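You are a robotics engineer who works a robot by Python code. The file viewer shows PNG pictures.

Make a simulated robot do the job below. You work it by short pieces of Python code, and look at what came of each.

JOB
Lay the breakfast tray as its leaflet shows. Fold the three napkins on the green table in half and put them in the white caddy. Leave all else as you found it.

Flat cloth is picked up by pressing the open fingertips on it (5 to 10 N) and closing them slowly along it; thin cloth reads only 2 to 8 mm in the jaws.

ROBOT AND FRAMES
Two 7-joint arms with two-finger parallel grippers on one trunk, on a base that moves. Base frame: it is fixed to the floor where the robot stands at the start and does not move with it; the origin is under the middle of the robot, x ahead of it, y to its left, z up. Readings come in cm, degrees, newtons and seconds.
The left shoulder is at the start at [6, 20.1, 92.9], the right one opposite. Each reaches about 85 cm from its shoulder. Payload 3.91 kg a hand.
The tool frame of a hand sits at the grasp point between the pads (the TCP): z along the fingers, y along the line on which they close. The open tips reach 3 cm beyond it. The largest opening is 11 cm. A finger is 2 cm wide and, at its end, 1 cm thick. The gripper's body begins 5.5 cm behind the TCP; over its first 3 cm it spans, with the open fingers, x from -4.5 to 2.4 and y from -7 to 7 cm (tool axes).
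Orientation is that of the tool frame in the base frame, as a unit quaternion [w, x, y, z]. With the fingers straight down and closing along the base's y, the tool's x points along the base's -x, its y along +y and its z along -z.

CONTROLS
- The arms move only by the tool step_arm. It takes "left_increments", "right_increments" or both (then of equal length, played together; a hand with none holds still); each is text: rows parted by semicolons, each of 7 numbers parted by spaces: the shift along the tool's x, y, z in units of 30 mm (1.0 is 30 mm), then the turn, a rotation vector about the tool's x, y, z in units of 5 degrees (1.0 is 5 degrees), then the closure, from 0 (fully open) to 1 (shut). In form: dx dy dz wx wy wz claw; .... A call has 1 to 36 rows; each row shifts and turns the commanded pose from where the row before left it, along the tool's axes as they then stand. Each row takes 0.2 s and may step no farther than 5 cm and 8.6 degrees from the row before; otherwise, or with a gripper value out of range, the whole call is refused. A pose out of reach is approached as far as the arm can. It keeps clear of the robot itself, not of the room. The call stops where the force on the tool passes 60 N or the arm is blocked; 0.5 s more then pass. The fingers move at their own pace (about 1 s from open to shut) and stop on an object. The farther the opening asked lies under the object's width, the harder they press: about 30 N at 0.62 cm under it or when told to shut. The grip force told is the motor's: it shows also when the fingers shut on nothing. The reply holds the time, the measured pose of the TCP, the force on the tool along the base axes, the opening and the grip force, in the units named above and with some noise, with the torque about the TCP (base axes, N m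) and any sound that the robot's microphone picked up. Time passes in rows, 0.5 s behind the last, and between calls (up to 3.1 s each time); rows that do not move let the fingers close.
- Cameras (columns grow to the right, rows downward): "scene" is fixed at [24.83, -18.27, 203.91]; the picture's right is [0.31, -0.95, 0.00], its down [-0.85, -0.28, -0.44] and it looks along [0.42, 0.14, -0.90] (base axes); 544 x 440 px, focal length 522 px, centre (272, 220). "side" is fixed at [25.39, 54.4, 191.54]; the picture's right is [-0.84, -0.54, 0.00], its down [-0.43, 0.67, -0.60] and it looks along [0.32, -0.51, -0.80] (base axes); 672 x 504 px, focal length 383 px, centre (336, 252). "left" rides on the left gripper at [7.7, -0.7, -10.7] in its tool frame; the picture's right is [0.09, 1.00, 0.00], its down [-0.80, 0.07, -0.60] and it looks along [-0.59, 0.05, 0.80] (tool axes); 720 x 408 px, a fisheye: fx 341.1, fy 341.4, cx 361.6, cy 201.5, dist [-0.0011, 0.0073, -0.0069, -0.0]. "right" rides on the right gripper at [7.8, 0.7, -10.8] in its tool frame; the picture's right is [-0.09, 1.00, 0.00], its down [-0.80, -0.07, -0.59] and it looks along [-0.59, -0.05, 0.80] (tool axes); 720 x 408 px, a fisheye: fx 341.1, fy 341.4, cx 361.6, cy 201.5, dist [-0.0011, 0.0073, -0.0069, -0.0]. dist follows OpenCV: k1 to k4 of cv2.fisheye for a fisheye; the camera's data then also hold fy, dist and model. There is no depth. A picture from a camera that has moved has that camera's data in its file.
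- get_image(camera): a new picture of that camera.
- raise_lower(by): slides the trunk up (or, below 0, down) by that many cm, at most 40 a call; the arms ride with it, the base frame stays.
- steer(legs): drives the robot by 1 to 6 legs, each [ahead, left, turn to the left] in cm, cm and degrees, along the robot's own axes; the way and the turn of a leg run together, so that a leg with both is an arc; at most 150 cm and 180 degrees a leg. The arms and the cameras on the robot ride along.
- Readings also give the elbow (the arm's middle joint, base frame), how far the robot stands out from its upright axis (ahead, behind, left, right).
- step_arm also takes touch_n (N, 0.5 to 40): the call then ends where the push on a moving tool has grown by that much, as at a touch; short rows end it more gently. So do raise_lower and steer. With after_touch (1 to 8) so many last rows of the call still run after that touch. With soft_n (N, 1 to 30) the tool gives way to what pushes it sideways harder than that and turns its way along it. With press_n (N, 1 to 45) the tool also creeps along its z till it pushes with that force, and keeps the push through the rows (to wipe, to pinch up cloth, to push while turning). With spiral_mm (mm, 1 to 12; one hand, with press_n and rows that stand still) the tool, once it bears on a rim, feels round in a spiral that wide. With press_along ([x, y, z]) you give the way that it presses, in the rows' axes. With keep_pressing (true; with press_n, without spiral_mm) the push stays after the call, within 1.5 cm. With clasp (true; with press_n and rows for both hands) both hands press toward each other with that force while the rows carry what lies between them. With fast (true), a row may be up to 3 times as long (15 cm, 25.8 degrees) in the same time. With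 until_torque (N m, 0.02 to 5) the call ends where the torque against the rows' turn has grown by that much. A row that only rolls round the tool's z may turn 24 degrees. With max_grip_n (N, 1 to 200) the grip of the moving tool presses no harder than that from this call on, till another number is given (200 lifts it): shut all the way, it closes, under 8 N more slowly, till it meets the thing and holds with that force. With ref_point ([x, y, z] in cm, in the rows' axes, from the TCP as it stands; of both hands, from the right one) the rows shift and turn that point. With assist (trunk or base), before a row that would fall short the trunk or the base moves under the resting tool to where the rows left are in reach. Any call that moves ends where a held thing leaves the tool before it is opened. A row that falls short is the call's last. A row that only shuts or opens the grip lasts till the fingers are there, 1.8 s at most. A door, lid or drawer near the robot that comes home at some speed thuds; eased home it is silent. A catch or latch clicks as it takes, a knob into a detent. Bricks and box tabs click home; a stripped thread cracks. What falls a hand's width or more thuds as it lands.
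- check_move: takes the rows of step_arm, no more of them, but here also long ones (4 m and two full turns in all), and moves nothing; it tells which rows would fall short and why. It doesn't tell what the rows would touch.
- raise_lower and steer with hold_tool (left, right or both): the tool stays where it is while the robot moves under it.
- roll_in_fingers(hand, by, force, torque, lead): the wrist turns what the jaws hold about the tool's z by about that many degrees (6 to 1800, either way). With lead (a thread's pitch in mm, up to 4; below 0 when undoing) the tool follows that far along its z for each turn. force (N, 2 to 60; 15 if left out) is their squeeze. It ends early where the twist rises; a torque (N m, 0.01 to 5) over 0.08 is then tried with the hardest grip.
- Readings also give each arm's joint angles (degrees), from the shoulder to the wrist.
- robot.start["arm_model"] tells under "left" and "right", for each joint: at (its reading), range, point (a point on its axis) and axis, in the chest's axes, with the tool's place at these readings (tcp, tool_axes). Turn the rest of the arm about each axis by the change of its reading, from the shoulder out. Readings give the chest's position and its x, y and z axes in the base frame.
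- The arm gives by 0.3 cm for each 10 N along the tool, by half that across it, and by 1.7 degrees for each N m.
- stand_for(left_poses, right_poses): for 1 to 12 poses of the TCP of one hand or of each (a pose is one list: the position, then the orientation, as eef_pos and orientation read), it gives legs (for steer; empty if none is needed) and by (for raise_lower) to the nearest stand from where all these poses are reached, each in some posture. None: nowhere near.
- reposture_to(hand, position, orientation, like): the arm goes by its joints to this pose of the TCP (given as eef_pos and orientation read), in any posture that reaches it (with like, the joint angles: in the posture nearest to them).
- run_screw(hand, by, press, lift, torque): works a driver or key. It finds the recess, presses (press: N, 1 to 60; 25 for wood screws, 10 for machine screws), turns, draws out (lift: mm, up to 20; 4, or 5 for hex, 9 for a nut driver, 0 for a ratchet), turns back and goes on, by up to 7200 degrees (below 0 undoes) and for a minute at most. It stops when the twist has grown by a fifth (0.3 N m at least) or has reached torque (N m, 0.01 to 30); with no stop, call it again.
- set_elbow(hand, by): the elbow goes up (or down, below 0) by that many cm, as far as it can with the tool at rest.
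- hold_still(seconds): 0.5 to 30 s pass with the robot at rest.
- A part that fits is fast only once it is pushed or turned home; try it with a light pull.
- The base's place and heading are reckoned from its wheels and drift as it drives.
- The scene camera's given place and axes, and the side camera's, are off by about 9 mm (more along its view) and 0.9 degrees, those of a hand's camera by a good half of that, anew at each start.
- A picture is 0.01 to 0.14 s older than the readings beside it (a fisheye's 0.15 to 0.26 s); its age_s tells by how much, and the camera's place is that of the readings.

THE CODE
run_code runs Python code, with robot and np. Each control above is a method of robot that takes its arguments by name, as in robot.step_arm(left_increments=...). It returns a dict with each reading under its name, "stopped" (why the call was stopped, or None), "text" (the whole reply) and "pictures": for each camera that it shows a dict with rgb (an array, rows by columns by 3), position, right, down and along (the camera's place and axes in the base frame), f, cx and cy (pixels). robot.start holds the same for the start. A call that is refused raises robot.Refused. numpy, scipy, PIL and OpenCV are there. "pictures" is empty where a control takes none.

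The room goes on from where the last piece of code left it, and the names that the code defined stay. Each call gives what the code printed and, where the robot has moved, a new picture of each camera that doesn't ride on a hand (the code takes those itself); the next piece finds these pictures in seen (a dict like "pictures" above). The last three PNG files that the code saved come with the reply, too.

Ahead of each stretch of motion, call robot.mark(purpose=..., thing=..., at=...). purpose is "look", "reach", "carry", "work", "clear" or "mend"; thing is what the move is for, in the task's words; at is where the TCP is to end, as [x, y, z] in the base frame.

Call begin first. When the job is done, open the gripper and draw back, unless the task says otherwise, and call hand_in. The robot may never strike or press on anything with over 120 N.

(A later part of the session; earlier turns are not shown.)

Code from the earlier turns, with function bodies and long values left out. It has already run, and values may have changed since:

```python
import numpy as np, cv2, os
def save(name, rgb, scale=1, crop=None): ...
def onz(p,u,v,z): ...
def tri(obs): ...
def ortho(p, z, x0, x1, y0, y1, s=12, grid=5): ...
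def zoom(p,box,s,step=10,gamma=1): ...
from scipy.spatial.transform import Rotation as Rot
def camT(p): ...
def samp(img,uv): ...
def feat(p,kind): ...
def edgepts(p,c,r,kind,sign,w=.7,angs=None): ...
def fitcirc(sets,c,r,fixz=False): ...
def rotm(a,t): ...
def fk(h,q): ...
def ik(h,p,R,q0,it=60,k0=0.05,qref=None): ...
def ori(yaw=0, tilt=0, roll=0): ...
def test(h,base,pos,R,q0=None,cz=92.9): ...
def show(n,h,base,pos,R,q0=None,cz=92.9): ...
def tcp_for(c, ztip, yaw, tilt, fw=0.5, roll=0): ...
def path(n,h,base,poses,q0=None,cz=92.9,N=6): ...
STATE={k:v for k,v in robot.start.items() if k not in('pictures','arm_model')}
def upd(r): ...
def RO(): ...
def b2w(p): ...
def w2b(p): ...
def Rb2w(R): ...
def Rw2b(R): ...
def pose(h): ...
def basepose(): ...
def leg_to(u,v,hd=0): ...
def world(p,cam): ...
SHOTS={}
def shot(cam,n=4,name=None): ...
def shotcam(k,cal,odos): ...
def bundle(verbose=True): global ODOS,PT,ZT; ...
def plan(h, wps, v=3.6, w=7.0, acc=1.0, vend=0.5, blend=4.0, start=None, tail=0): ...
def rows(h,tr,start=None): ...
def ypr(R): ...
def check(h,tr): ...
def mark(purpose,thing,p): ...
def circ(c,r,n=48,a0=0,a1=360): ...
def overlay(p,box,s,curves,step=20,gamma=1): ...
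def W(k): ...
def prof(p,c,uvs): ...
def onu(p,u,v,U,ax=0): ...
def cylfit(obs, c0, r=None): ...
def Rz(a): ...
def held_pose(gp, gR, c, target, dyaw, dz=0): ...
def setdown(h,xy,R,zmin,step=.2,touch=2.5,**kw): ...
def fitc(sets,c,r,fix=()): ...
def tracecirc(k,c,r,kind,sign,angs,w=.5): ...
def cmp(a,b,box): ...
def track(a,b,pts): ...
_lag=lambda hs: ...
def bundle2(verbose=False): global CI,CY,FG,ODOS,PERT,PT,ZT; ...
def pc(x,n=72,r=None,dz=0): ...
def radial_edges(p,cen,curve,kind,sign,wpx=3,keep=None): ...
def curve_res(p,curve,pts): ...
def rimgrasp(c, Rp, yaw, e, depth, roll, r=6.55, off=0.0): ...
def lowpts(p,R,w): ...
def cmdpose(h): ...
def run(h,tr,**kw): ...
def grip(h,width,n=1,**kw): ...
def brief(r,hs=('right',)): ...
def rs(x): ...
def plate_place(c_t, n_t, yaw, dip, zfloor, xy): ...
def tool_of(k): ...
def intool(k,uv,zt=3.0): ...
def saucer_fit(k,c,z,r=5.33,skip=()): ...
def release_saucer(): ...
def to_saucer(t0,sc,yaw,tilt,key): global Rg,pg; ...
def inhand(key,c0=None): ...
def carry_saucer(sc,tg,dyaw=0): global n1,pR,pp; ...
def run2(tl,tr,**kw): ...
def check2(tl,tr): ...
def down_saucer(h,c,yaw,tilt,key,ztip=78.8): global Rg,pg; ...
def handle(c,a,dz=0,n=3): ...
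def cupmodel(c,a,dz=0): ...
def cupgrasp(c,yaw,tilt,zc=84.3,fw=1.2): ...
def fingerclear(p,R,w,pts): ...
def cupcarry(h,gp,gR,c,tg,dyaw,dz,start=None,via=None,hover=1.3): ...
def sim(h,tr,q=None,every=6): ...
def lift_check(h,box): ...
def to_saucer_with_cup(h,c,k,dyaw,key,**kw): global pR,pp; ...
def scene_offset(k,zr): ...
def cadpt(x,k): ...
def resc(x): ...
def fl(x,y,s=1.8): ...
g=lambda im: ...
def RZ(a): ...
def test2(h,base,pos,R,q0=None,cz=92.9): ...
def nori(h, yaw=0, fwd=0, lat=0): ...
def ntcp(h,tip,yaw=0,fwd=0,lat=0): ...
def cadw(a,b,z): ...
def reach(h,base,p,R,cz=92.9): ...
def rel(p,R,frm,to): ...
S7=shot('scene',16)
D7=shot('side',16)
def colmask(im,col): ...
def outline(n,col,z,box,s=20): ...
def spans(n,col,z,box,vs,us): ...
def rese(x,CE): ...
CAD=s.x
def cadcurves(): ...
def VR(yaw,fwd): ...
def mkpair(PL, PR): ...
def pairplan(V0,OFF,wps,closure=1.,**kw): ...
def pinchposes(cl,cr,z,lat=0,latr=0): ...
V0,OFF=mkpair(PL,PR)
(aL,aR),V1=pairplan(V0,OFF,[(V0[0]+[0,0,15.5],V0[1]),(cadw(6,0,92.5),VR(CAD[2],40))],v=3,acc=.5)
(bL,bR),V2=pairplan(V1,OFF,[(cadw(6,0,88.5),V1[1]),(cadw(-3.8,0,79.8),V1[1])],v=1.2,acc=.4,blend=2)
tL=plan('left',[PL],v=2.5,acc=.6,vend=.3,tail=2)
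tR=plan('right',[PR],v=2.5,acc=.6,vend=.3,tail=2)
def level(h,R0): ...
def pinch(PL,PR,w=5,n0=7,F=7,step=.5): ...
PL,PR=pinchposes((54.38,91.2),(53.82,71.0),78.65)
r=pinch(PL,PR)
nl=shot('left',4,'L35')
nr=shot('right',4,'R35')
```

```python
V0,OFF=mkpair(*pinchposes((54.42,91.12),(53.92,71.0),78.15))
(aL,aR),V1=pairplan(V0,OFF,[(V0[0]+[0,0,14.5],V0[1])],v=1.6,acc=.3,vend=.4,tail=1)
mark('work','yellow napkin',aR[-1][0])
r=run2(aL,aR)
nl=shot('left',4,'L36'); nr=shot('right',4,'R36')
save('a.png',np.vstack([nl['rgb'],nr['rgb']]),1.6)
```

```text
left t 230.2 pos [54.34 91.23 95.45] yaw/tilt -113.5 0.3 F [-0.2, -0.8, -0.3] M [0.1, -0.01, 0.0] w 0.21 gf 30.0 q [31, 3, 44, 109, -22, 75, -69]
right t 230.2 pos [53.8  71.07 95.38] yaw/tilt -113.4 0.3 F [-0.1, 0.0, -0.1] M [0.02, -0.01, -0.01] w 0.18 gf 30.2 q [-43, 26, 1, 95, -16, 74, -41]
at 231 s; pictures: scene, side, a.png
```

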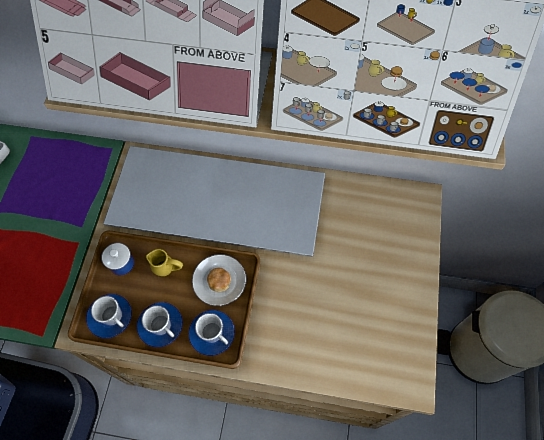

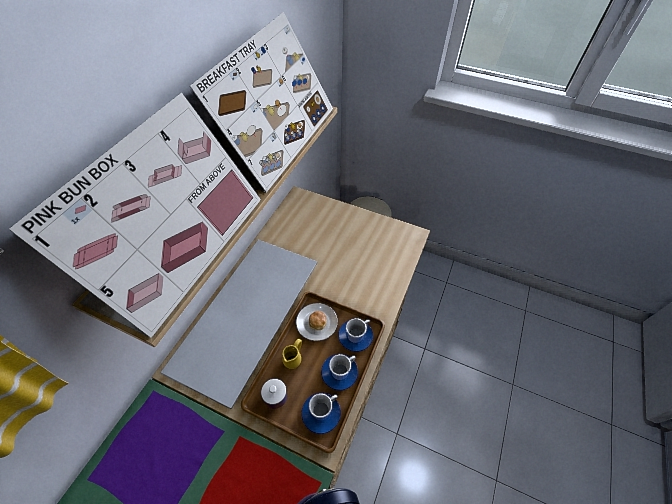

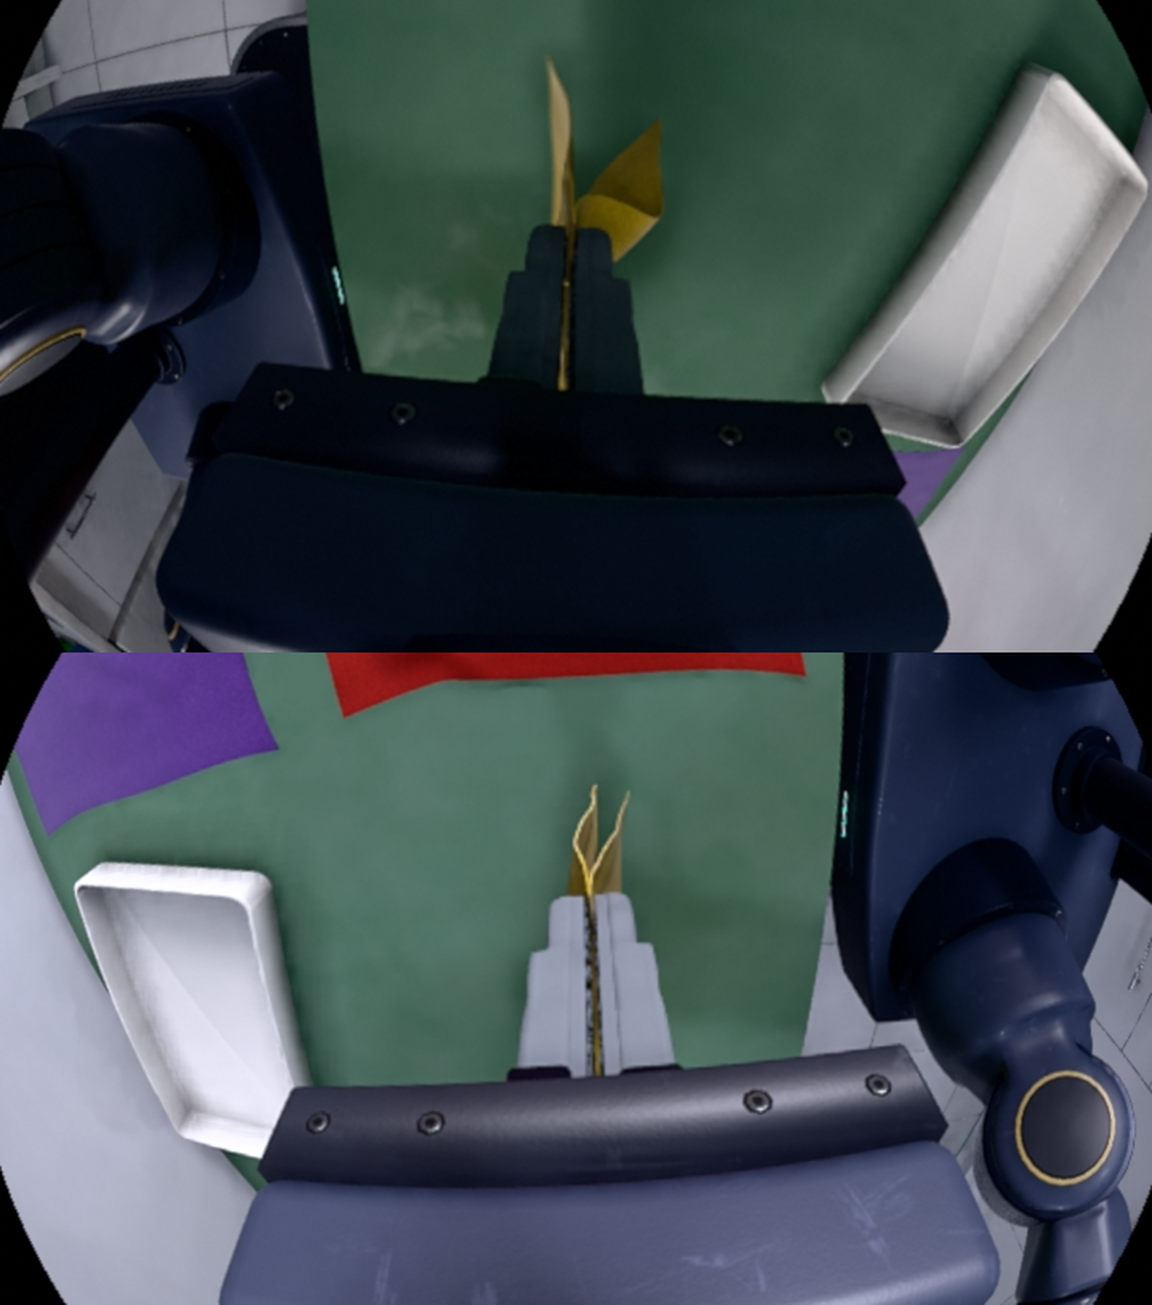

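```python
nl=shot('left',8,'L36'); nr=shot('right',8,'R36')
save('a.png',np.hstack([zoom(nl,(300,20,440,200),6,20,.6),zoom(nr,(300,20,440,200),6,20,.8)]))
for n,pts in((nl,[(343,35),(413,76),(414,134)]),(nr,[(372,82),(393,86)])):
    for uv in pts: print(uv,[onz(n,*uv,z).round(1) for z in(82,84,88)])
```

```text
(343, 35) [array([53.1, 95.6, 82. ]), array([53.2, 95.9, 84. ]), array([53.4, 96.5, 88. ])]
(413, 76) [array([58.5, 92.8, 82. ]), array([58.2, 93.3, 84. ]), array([57.5, 94.4, 88. ])]
(414, 134) [array([59.2, 87.9, 82. ]), array([58.8, 88.9, 84. ]), array([58.1, 90.7, 88. ])]
(372, 82) [array([53.3, 69.6, 82. ]), array([53.3, 69.1, 84. ]), array([53.3, 67.9, 88. ])]
(393, 86) [array([51.8, 70.1, 82. ]), array([51.9, 69.5, 84. ]), array([52.2, 68.3, 88. ])]
at 231 s; pictures: a.png
```

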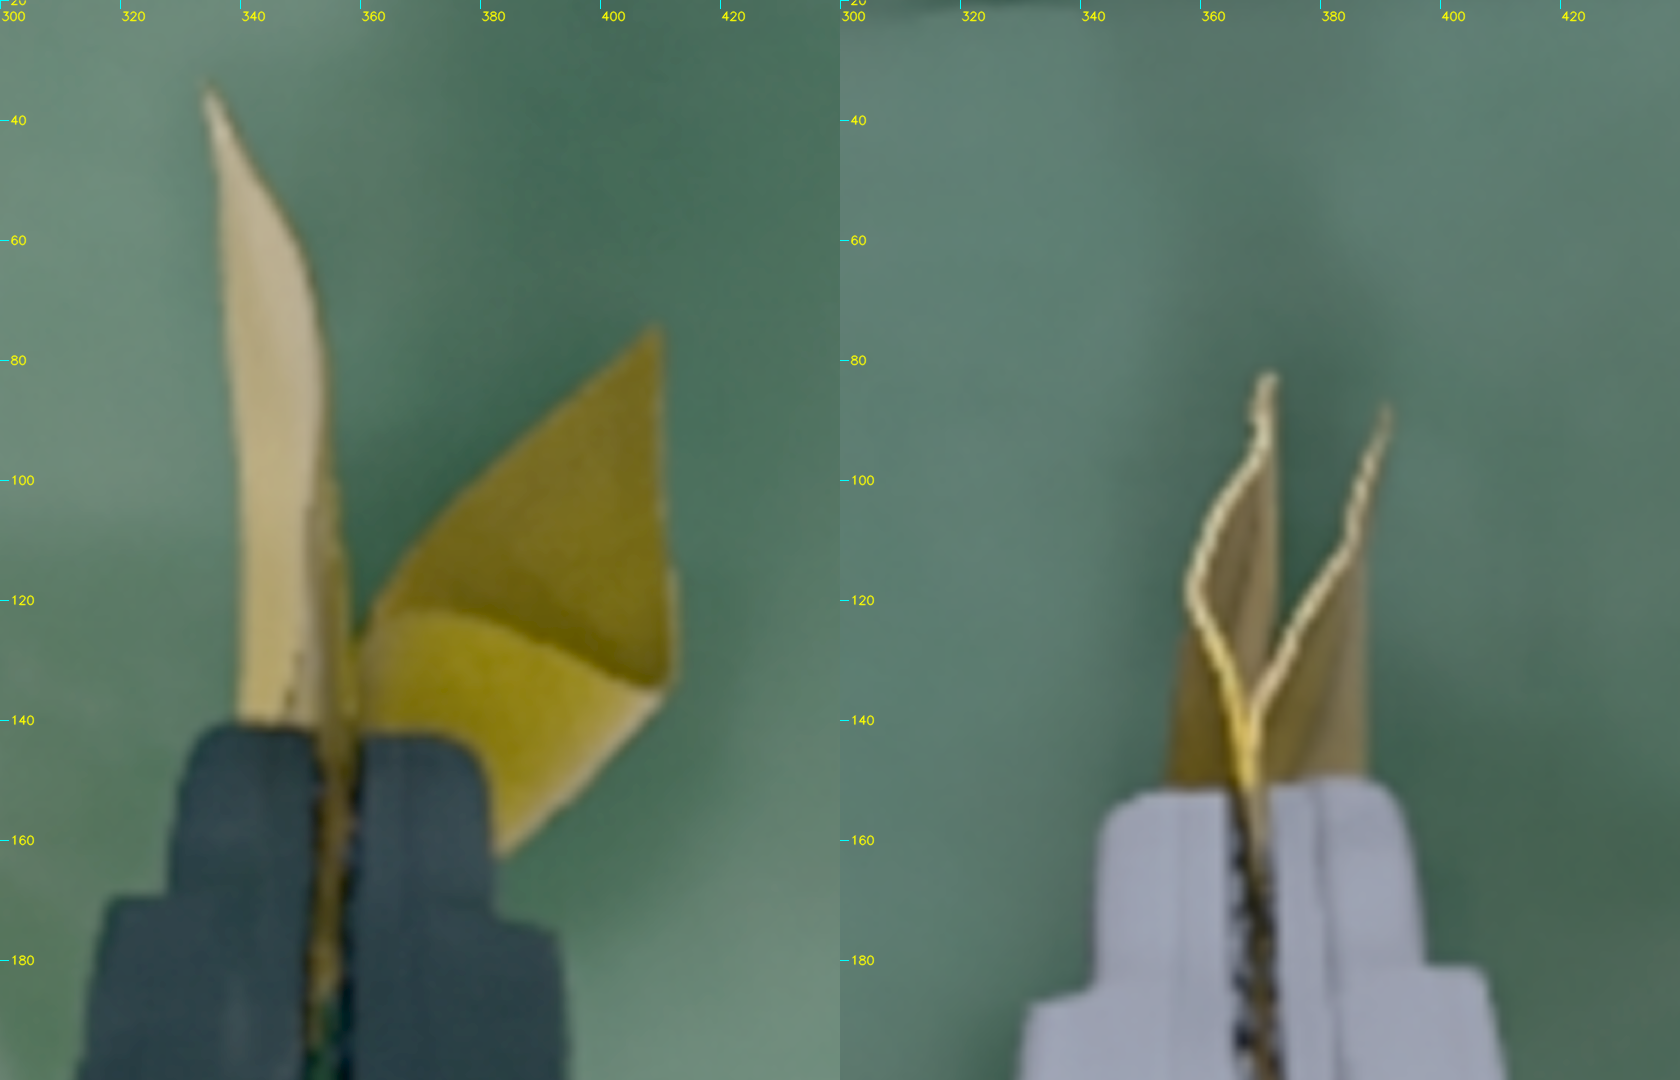

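```python
(aL,aR),V2=pairplan(V1,OFF,[(V1[0]+[10,.5,1.8],VR(-5,10)),(cadw(-2,0,94.2),VR(-13,32)),(cadw(5,0,92),VR(CAD[2],40))],v=2.6,acc=.4,vend=.4,tail=2)
if check2(aL,aR):
    mark('carry','yellow napkin',aR[-1][0])
    r=run2(aL,aR)
    nl=shot('left',6,'L37'); nr=shot('right',6,'R37')
    save('a.png',np.vstack([overlay(nl,(0,0,720,408),2,cadcurves(),50),overlay(nr,(0,0,720,408),2,cadcurves(),50)]))
```

```text
23 rows: every row is in reach
left t 235.5 pos [92.08 93.45 94.07] yaw/tilt -15.3 39.9 F [-0.3, 0.1, 0.0] M [-0.06, 0.06, -0.04] w 0.21 gf 29.9 q [21, 49, 42, 55, -51, 49, -88]
right t 235.5 pos [86.78 73.87 94.11] yaw/tilt -15.7 40.2 F [0.3, 0.1, -0.3] M [0.0, 0.05, 0.03] w 0.18 gf 29.6 q [-39, 64, -13, 43, -38, 58, -34]
  >> ['left_mean force: [-0.34, -0.14, 0.04]', 'right_mean force: [0.23, 0.27, -0.05]']
at 236 s; pictures: scene, side, a.png
```

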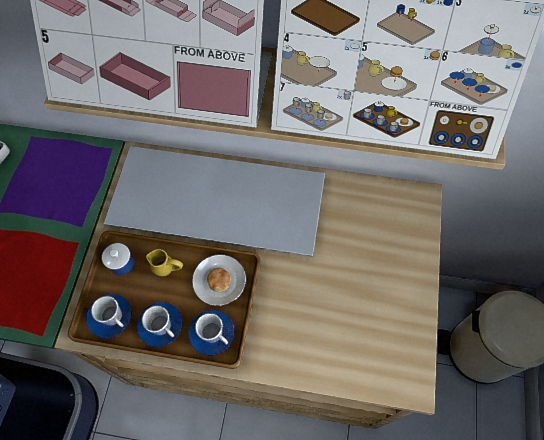

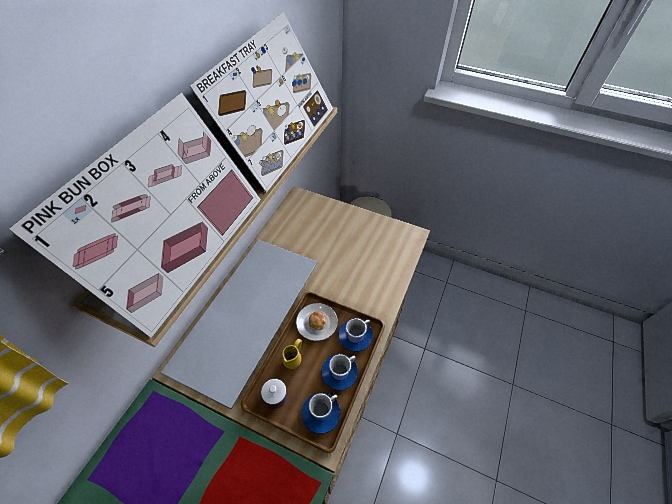

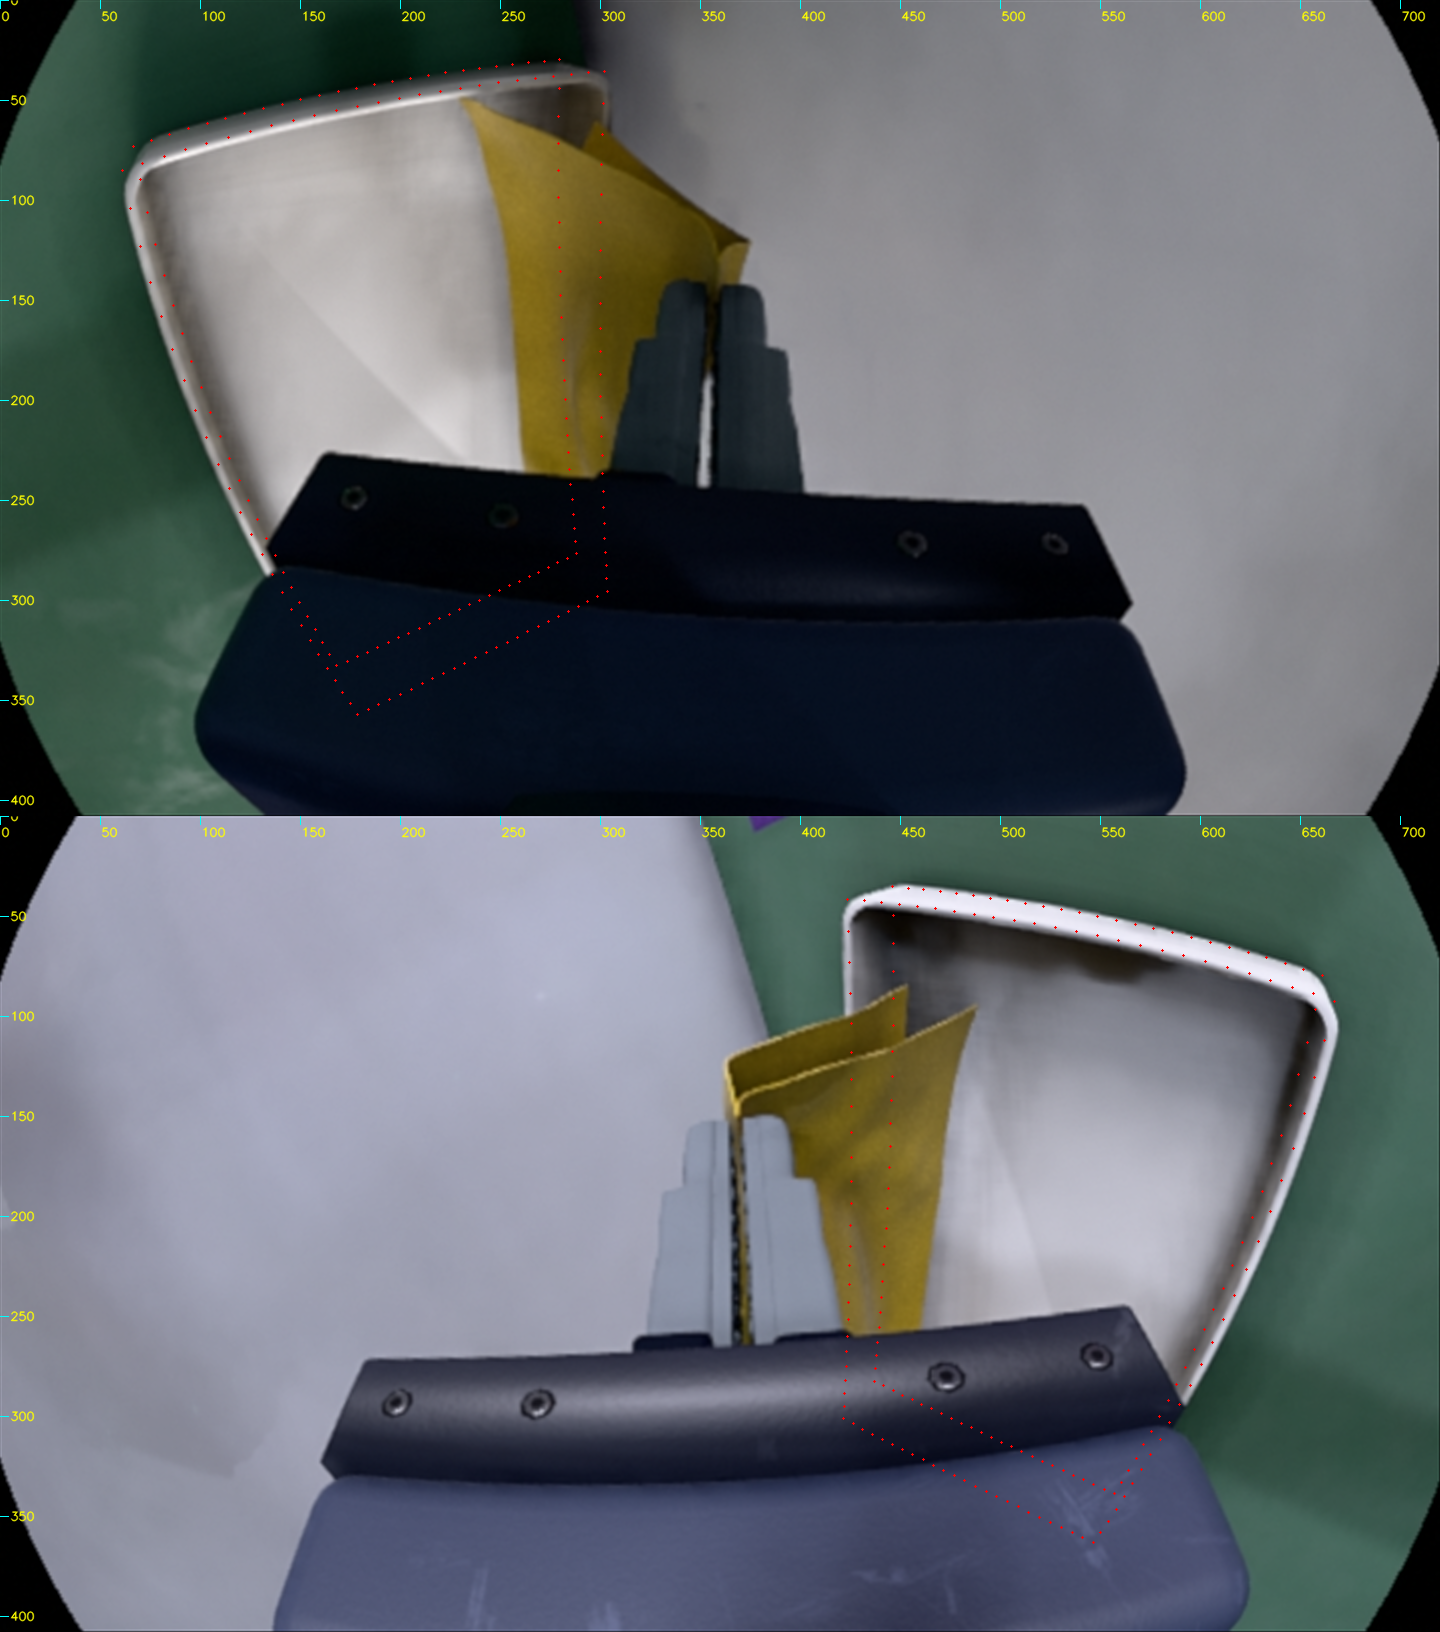

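```python
def tocad(P): return (np.array(P)-[CAD[0],CAD[1],0])@RZ(CAD[2])
for n,pts in((nl,[(229,49),(298,61)]),(nr,[(488,95),(453,84)])):
    for uv in pts: print(uv,[tocad(onz(n,*uv,z)).round(1) for z in(81,82,83,84)])
# bottom edge of the near layer, seen from both cameras
for n,pts in((nl,[(250,100),(257,170),(263,235)]),(nr,[(475,150),(467,200),(461,255)])):
    for uv in pts: print(uv,[tocad(onz(n,*uv,z)).round(1) for z in(81,82,83,84)])
for h in('left','right'): p,R=pose(h); print(h,tocad(p+3*R[:,2]).round(2))
```

```text
(229, 49) [array([ 2.8, 14. , 81. ]), array([ 2.4, 14.2, 82. ]), array([ 2.1, 14.4, 83. ]), array([ 1.7, 14.6, 84. ])]
(298, 61) [array([ 8.1, 12.4, 81. ]), array([ 7.5, 12.7, 82. ]), array([ 6.9, 13. , 83. ]), array([ 6.3, 13.3, 84. ])]
(488, 95) [array([  3.3, -11.2,  81. ]), array([  2.9, -11.5,  82. ]), array([  2.6, -11.9,  83. ]), array([  2.2, -12.2,  84. ])]
(453, 84) [array([  6. , -11.5,  81. ]), array([  5.5, -11.8,  82. ]), array([  5. , -12.1,  83. ]), array([  4.5, -12.5,  84. ])]
(250, 100) [array([ 4.1, 10.1, 81. ]), array([ 3.7, 10.5, 82. ]), array([ 3.3, 10.9, 83. ]), array([ 2.9, 11.3, 84. ])]
(257, 170) [array([ 4.3,  4.2, 81. ]), array([ 3.9,  4.8, 82. ]), array([ 3.5,  5.5, 83. ]), array([ 3.1,  6.1, 84. ])]
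(263, 235) [array([ 4.2, -2.8, 81. ]), array([ 3.8, -1.8, 82. ]), array([ 3.4, -0.8, 83. ]), array([ 3. ,  0.2, 84. ])]
(475, 150) [array([ 4. , -6.7, 81. ]), array([ 3.6, -7.2, 82. ]), array([ 3.2, -7.8, 83. ]), array([ 2.8, -8.3, 84. ])]
(467, 200) [array([ 4.3, -1.9, 81. ]), array([ 3.9, -2.7, 82. ]), array([ 3.5, -3.5, 83. ]), array([ 3. , -4.3, 84. ])]
(461, 255) [array([ 4.2,  4.5, 81. ]), array([ 3.8,  3.4, 82. ]), array([ 3.4,  2.3, 83. ]), array([ 3. ,  1.3, 84. ])]
left [ 4.94 10.16 91.77]
right [  4.97 -10.13  91.82]
at 236 s; pictures: none, as the robot has not moved
```

```python
(aL,aR),V3=pairplan(V2,OFF,[(cadw(7.9,-.7,89.3),V2[1]),(cadw(4.4,-.7,87.7),V2[1])],v=.8,acc=.3,vend=.4,blend=.6,tail=1)
if check2(aL,aR):
    mark('carry','yellow napkin',aR[-1][0])
    r=run2(aL,aR)
    nl=shot('left',6,'L38'); nr=shot('right',6,'R38')
    save('a.png',np.vstack([overlay(nl,(40,0,440,260),3.5,cadcurves(),50,.7),overlay(nr,(300,0,700,260),3.5,cadcurves(),50)]))
```

```text
12 rows: every row is in reach
left t 238.4 pos [91.35 92.85 89.85] yaw/tilt -15.3 39.9 F [0.0, 0.1, 0.0] M [-0.05, 0.07, -0.02] w 0.21 gf 30.3 q [22, 50, 39, 62, -53, 42, -84]
right t 238.4 pos [86.01 73.38 89.87] yaw/tilt -15.6 40.2 F [0.6, 0.2, -0.2] M [-0.02, 0.09, 0.0] w 0.18 gf 30.2 q [-39, 64, -15, 52, -40, 51, -28]
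at 239 s; pictures: scene, side, a.png
```

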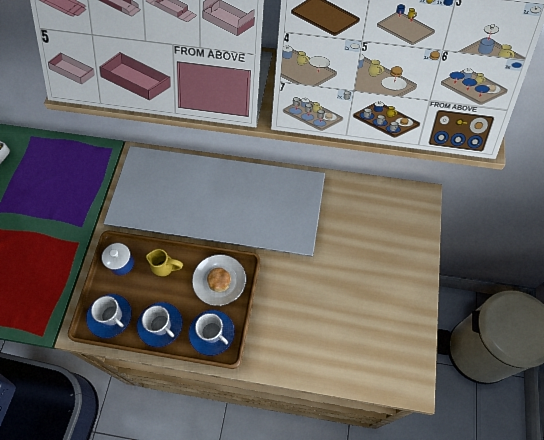

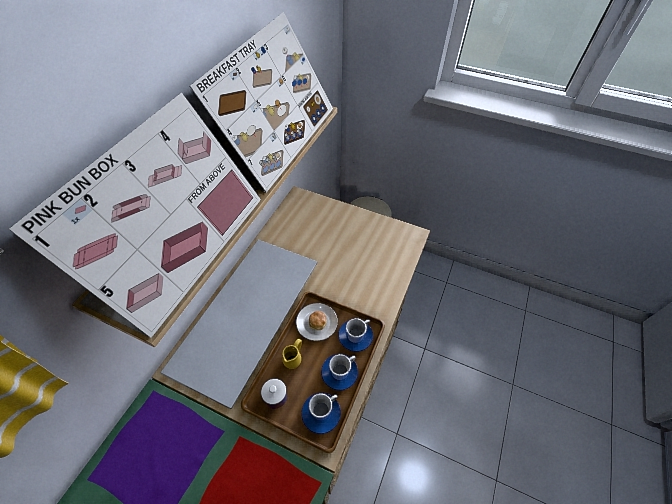

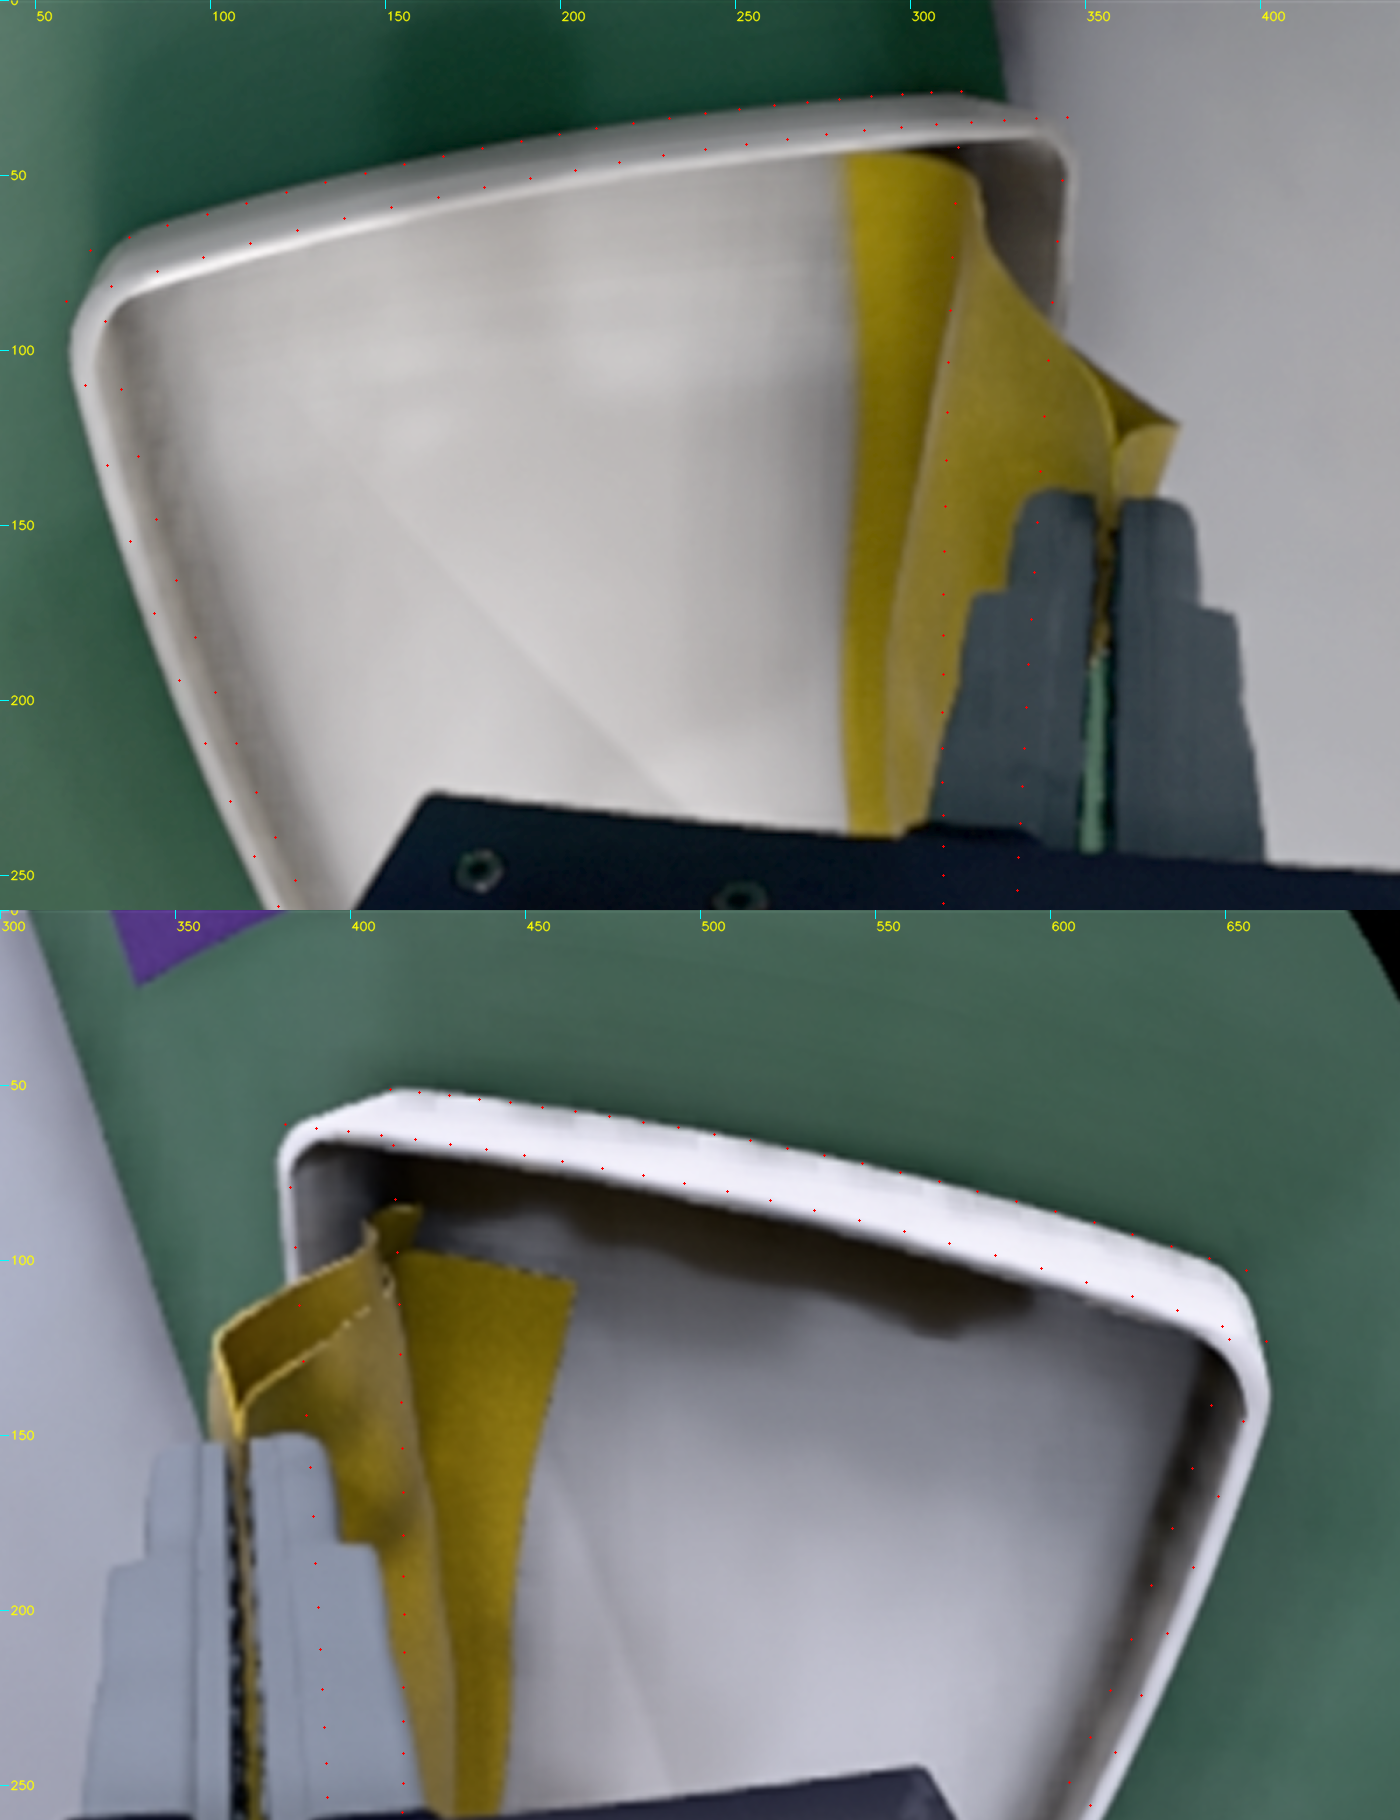

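```python
for n,pts in((nl,[(281,44),(284,100),(281,180),(282,235)]),(nr,[(464,107),(452,160),(446,210),(443,255),(420,85),(412,97)])):
    for uv in pts: print(uv,[tocad(onz(n,*uv,z)).round(1) for z in(78,78.5,79)])
print('silhouette')
for n,pts in((nl,[(318,55),(305,120),(293,190)]),(nr,[(411,105),(419,160),(429,240)])):
    for uv in pts: print(uv,[tocad(onz(n,*uv,z)).round(1) for z in(79,80,81,83)])
for h in('left','right'): p,R=pose(h); print(h,tocad(p+3*R[:,2]).round(2))
save('a.png',np.hstack([zoom(nl,(260,30,400,190),6,20,.6),zoom(nr,(345,60,485,220),6,20,.6)]))
```

```text
(281, 44) [array([ 5.4, 13.4, 78. ]), array([ 5.2, 13.5, 78.5]), array([ 4.9, 13.6, 79. ])]
(284, 100) [array([ 5.7,  9.2, 78. ]), array([ 5.4,  9.5, 78.5]), array([ 5.2,  9.7, 79. ])]
(281, 180) [array([ 5.3,  2.6, 78. ]), array([ 5. ,  2.9, 78.5]), array([ 4.8,  3.3, 79. ])]
(282, 235) [array([ 5. , -3.3, 78. ]), array([ 4.8, -2.8, 78.5]), array([ 4.5, -2.3, 79. ])]
(464, 107) [array([  3.9, -11. ,  78. ]), array([  3.7, -11.2,  78.5]), array([  3.5, -11.4,  79. ])]
(452, 160) [array([ 4.7, -6.6, 78. ]), array([ 4.4, -6.9, 78.5]), array([ 4.2, -7.3, 79. ])]
(446, 210) [array([ 4.9, -1.8, 78. ]), array([ 4.7, -2.2, 78.5]), array([ 4.5, -2.7, 79. ])]
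(443, 255) [array([ 4.9,  3.5, 78. ]), array([ 4.6,  2.9, 78.5]), array([ 4.4,  2.4, 79. ])]
(420, 85) [array([  7.4, -12. ,  78. ]), array([  7.1, -12.2,  78.5]), array([  6.8, -12.4,  79. ])]
(412, 97) [array([  8.1, -11. ,  78. ]), array([  7.8, -11.2,  78.5]), array([  7.5, -11.4,  79. ])]
silhouette
(318, 55) [array([ 7.8, 12.5, 79. ]), array([ 7.1, 12.8, 80. ]), array([ 6.4, 13.1, 81. ]), array([ 5.1, 13.6, 83. ])]
(305, 120) [array([ 6.9,  7.8, 79. ]), array([ 6.3,  8.3, 80. ]), array([ 5.6,  8.8, 81. ]), array([ 4.4,  9.8, 83. ])]
(293, 190) [array([ 5.8,  2. , 79. ]), array([ 5.2,  2.8, 80. ]), array([ 4.7,  3.6, 81. ]), array([ 3.5,  5.2, 83. ])]
(411, 105) [array([  7.6, -10.8,  79. ]), array([  6.9, -11.2,  80. ]), array([  6.3, -11.7,  81. ]), array([  5. , -12.5,  83. ])]
(419, 160) [array([ 7. , -6.4, 79. ]), array([ 6.4, -7.1, 80. ]), array([ 5.7, -7.7, 81. ]), array([ 4.5, -9.1, 83. ])]
(429, 240) [array([ 5.9,  1.3, 79. ]), array([ 5.3,  0.2, 80. ]), array([ 4.8, -0.8, 81. ]), array([ 3.6, -3. , 83. ])]
left [ 4.39  9.4  87.55]
right [  4.36 -10.8   87.58]
at 239 s; pictures: a.png
```

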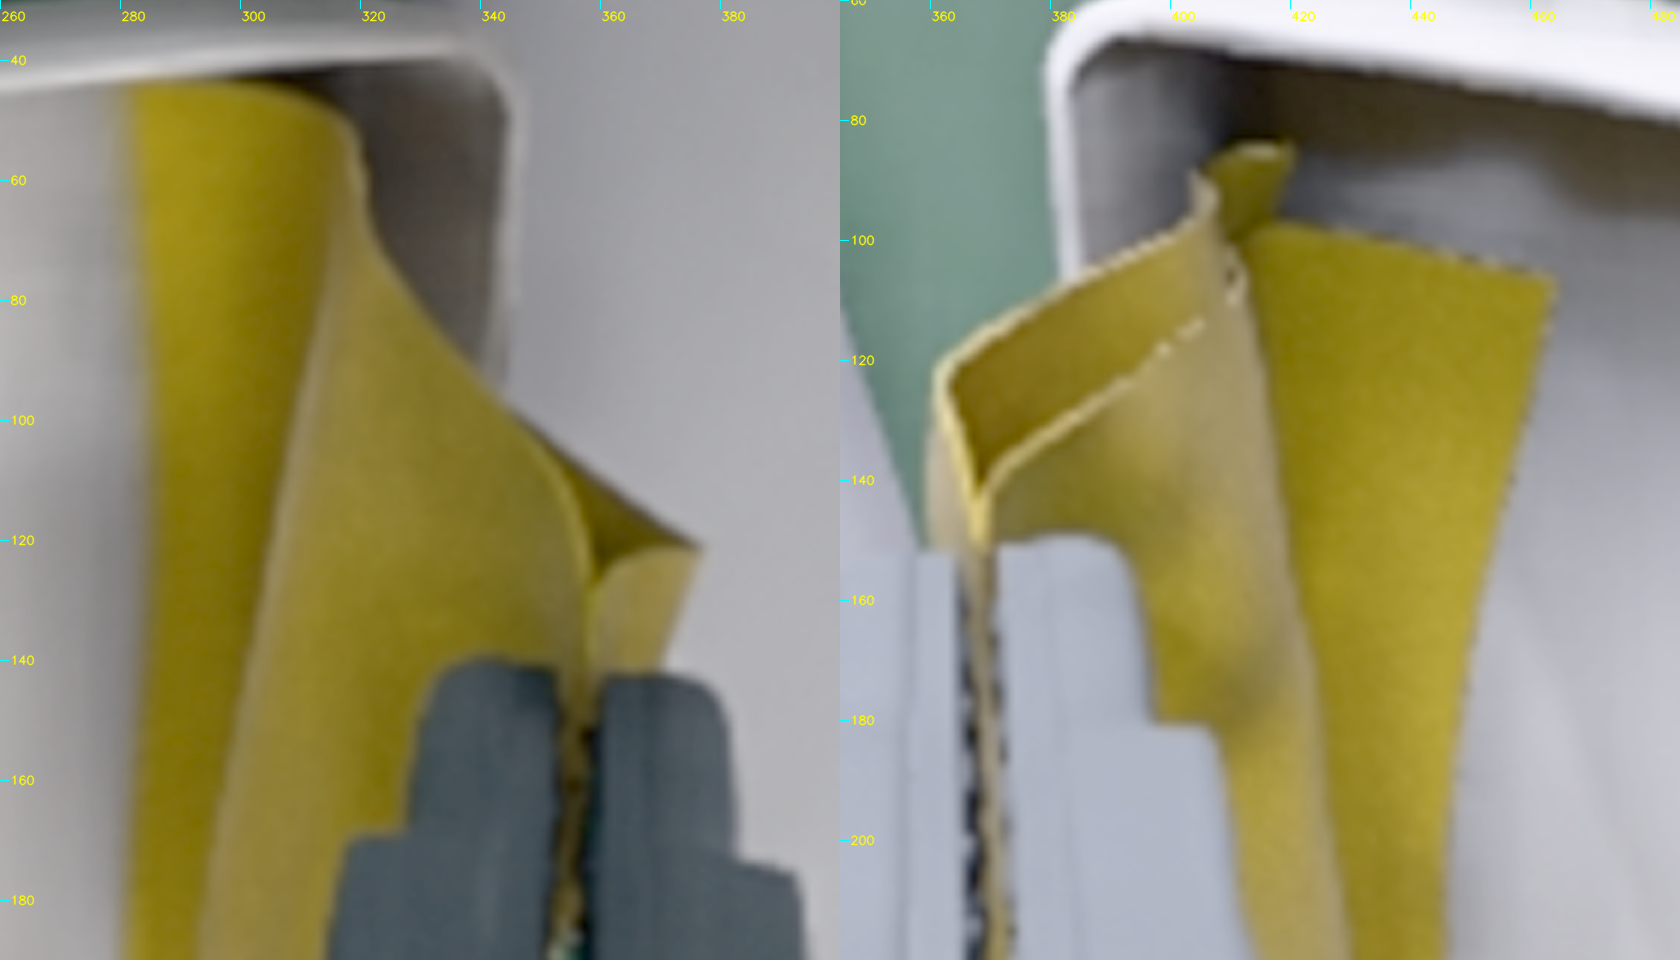

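```python
n=SHOTS['L37']; n=world(n,'left')
save('a.png',(255*(np.hstack([ortho(n,77.7,80,110,75,110,22),ortho(nl,77.7,80,110,75,110,22)])/255)**.6).astype(np.uint8))
VF=VR(CAD[2],52)
(aL,aR),V4=pairplan(V3,OFF,[(cadw(5.5,-.7,93.6),VR(CAD[2],47)),(cadw(10.3,-.7,93.6),VF),(cadw(10.3,-.7,90.8),VF)],v=1.4,acc=.3,vend=.3,blend=1.3,tail=2)
check2(aL,aR); print(max(t[0][0]+3*t[1][0,2] for t in aL), max(reach('right',basepose(),t[0],t[1]) for t in aR))
```

```text
16 rows: every row is in reach
98.90034438910706 61.1291837063469
at 239 s; pictures: scene, side, a.png
```

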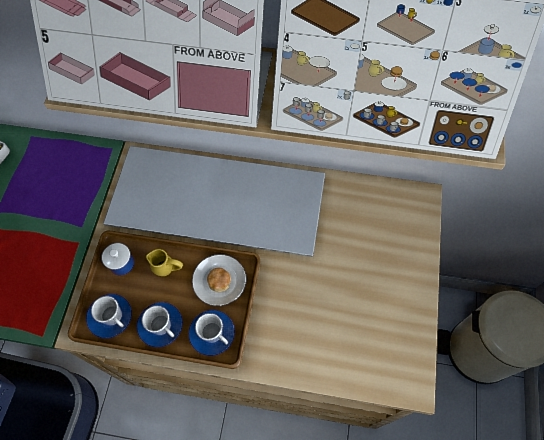

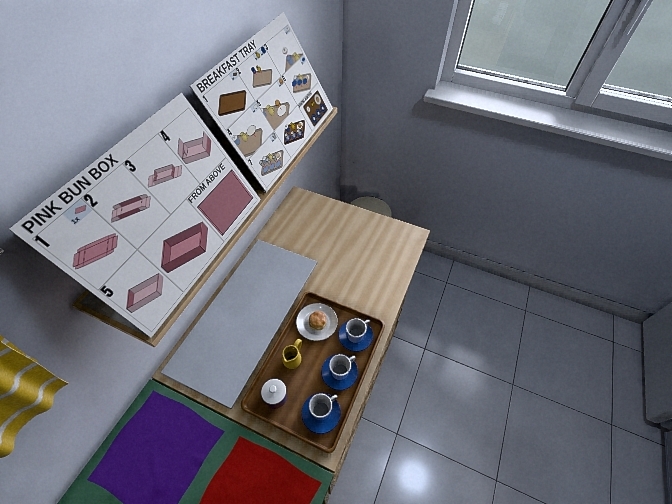

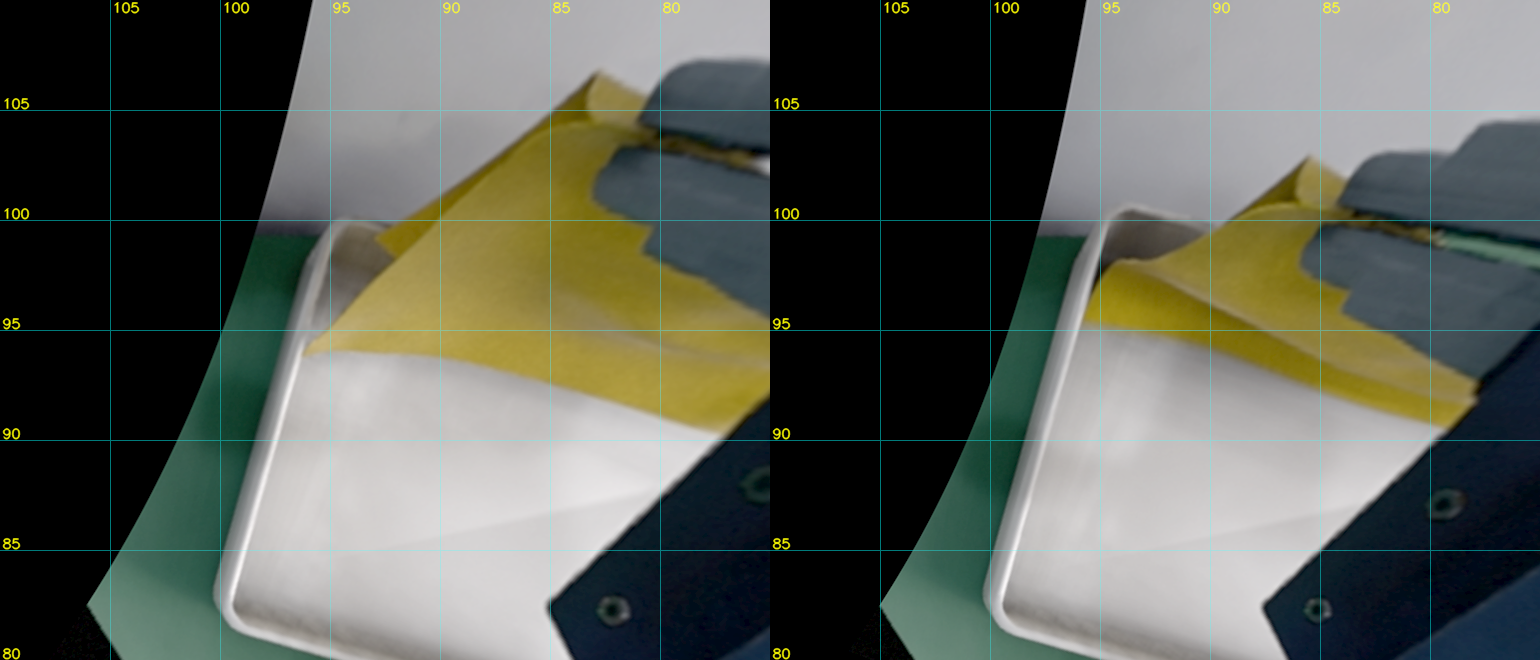

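```python
save('a.png',(255*(np.hstack([ortho(S7,0,80,130,-120,-50,12),ortho(S7,120,70,120,-70,0,12)])/255)**.6).astype(np.uint8))
print(tri([(S7,519,0),(D7,0,0)]) if 0 else '')
save('b.png',np.hstack([zoom(S7,(440,60,544,320),4,20,.6),zoom(D7,(270,60,420,320),4,20,.6)]))
```

```text
at 239 s; pictures: a.png, b.png
```

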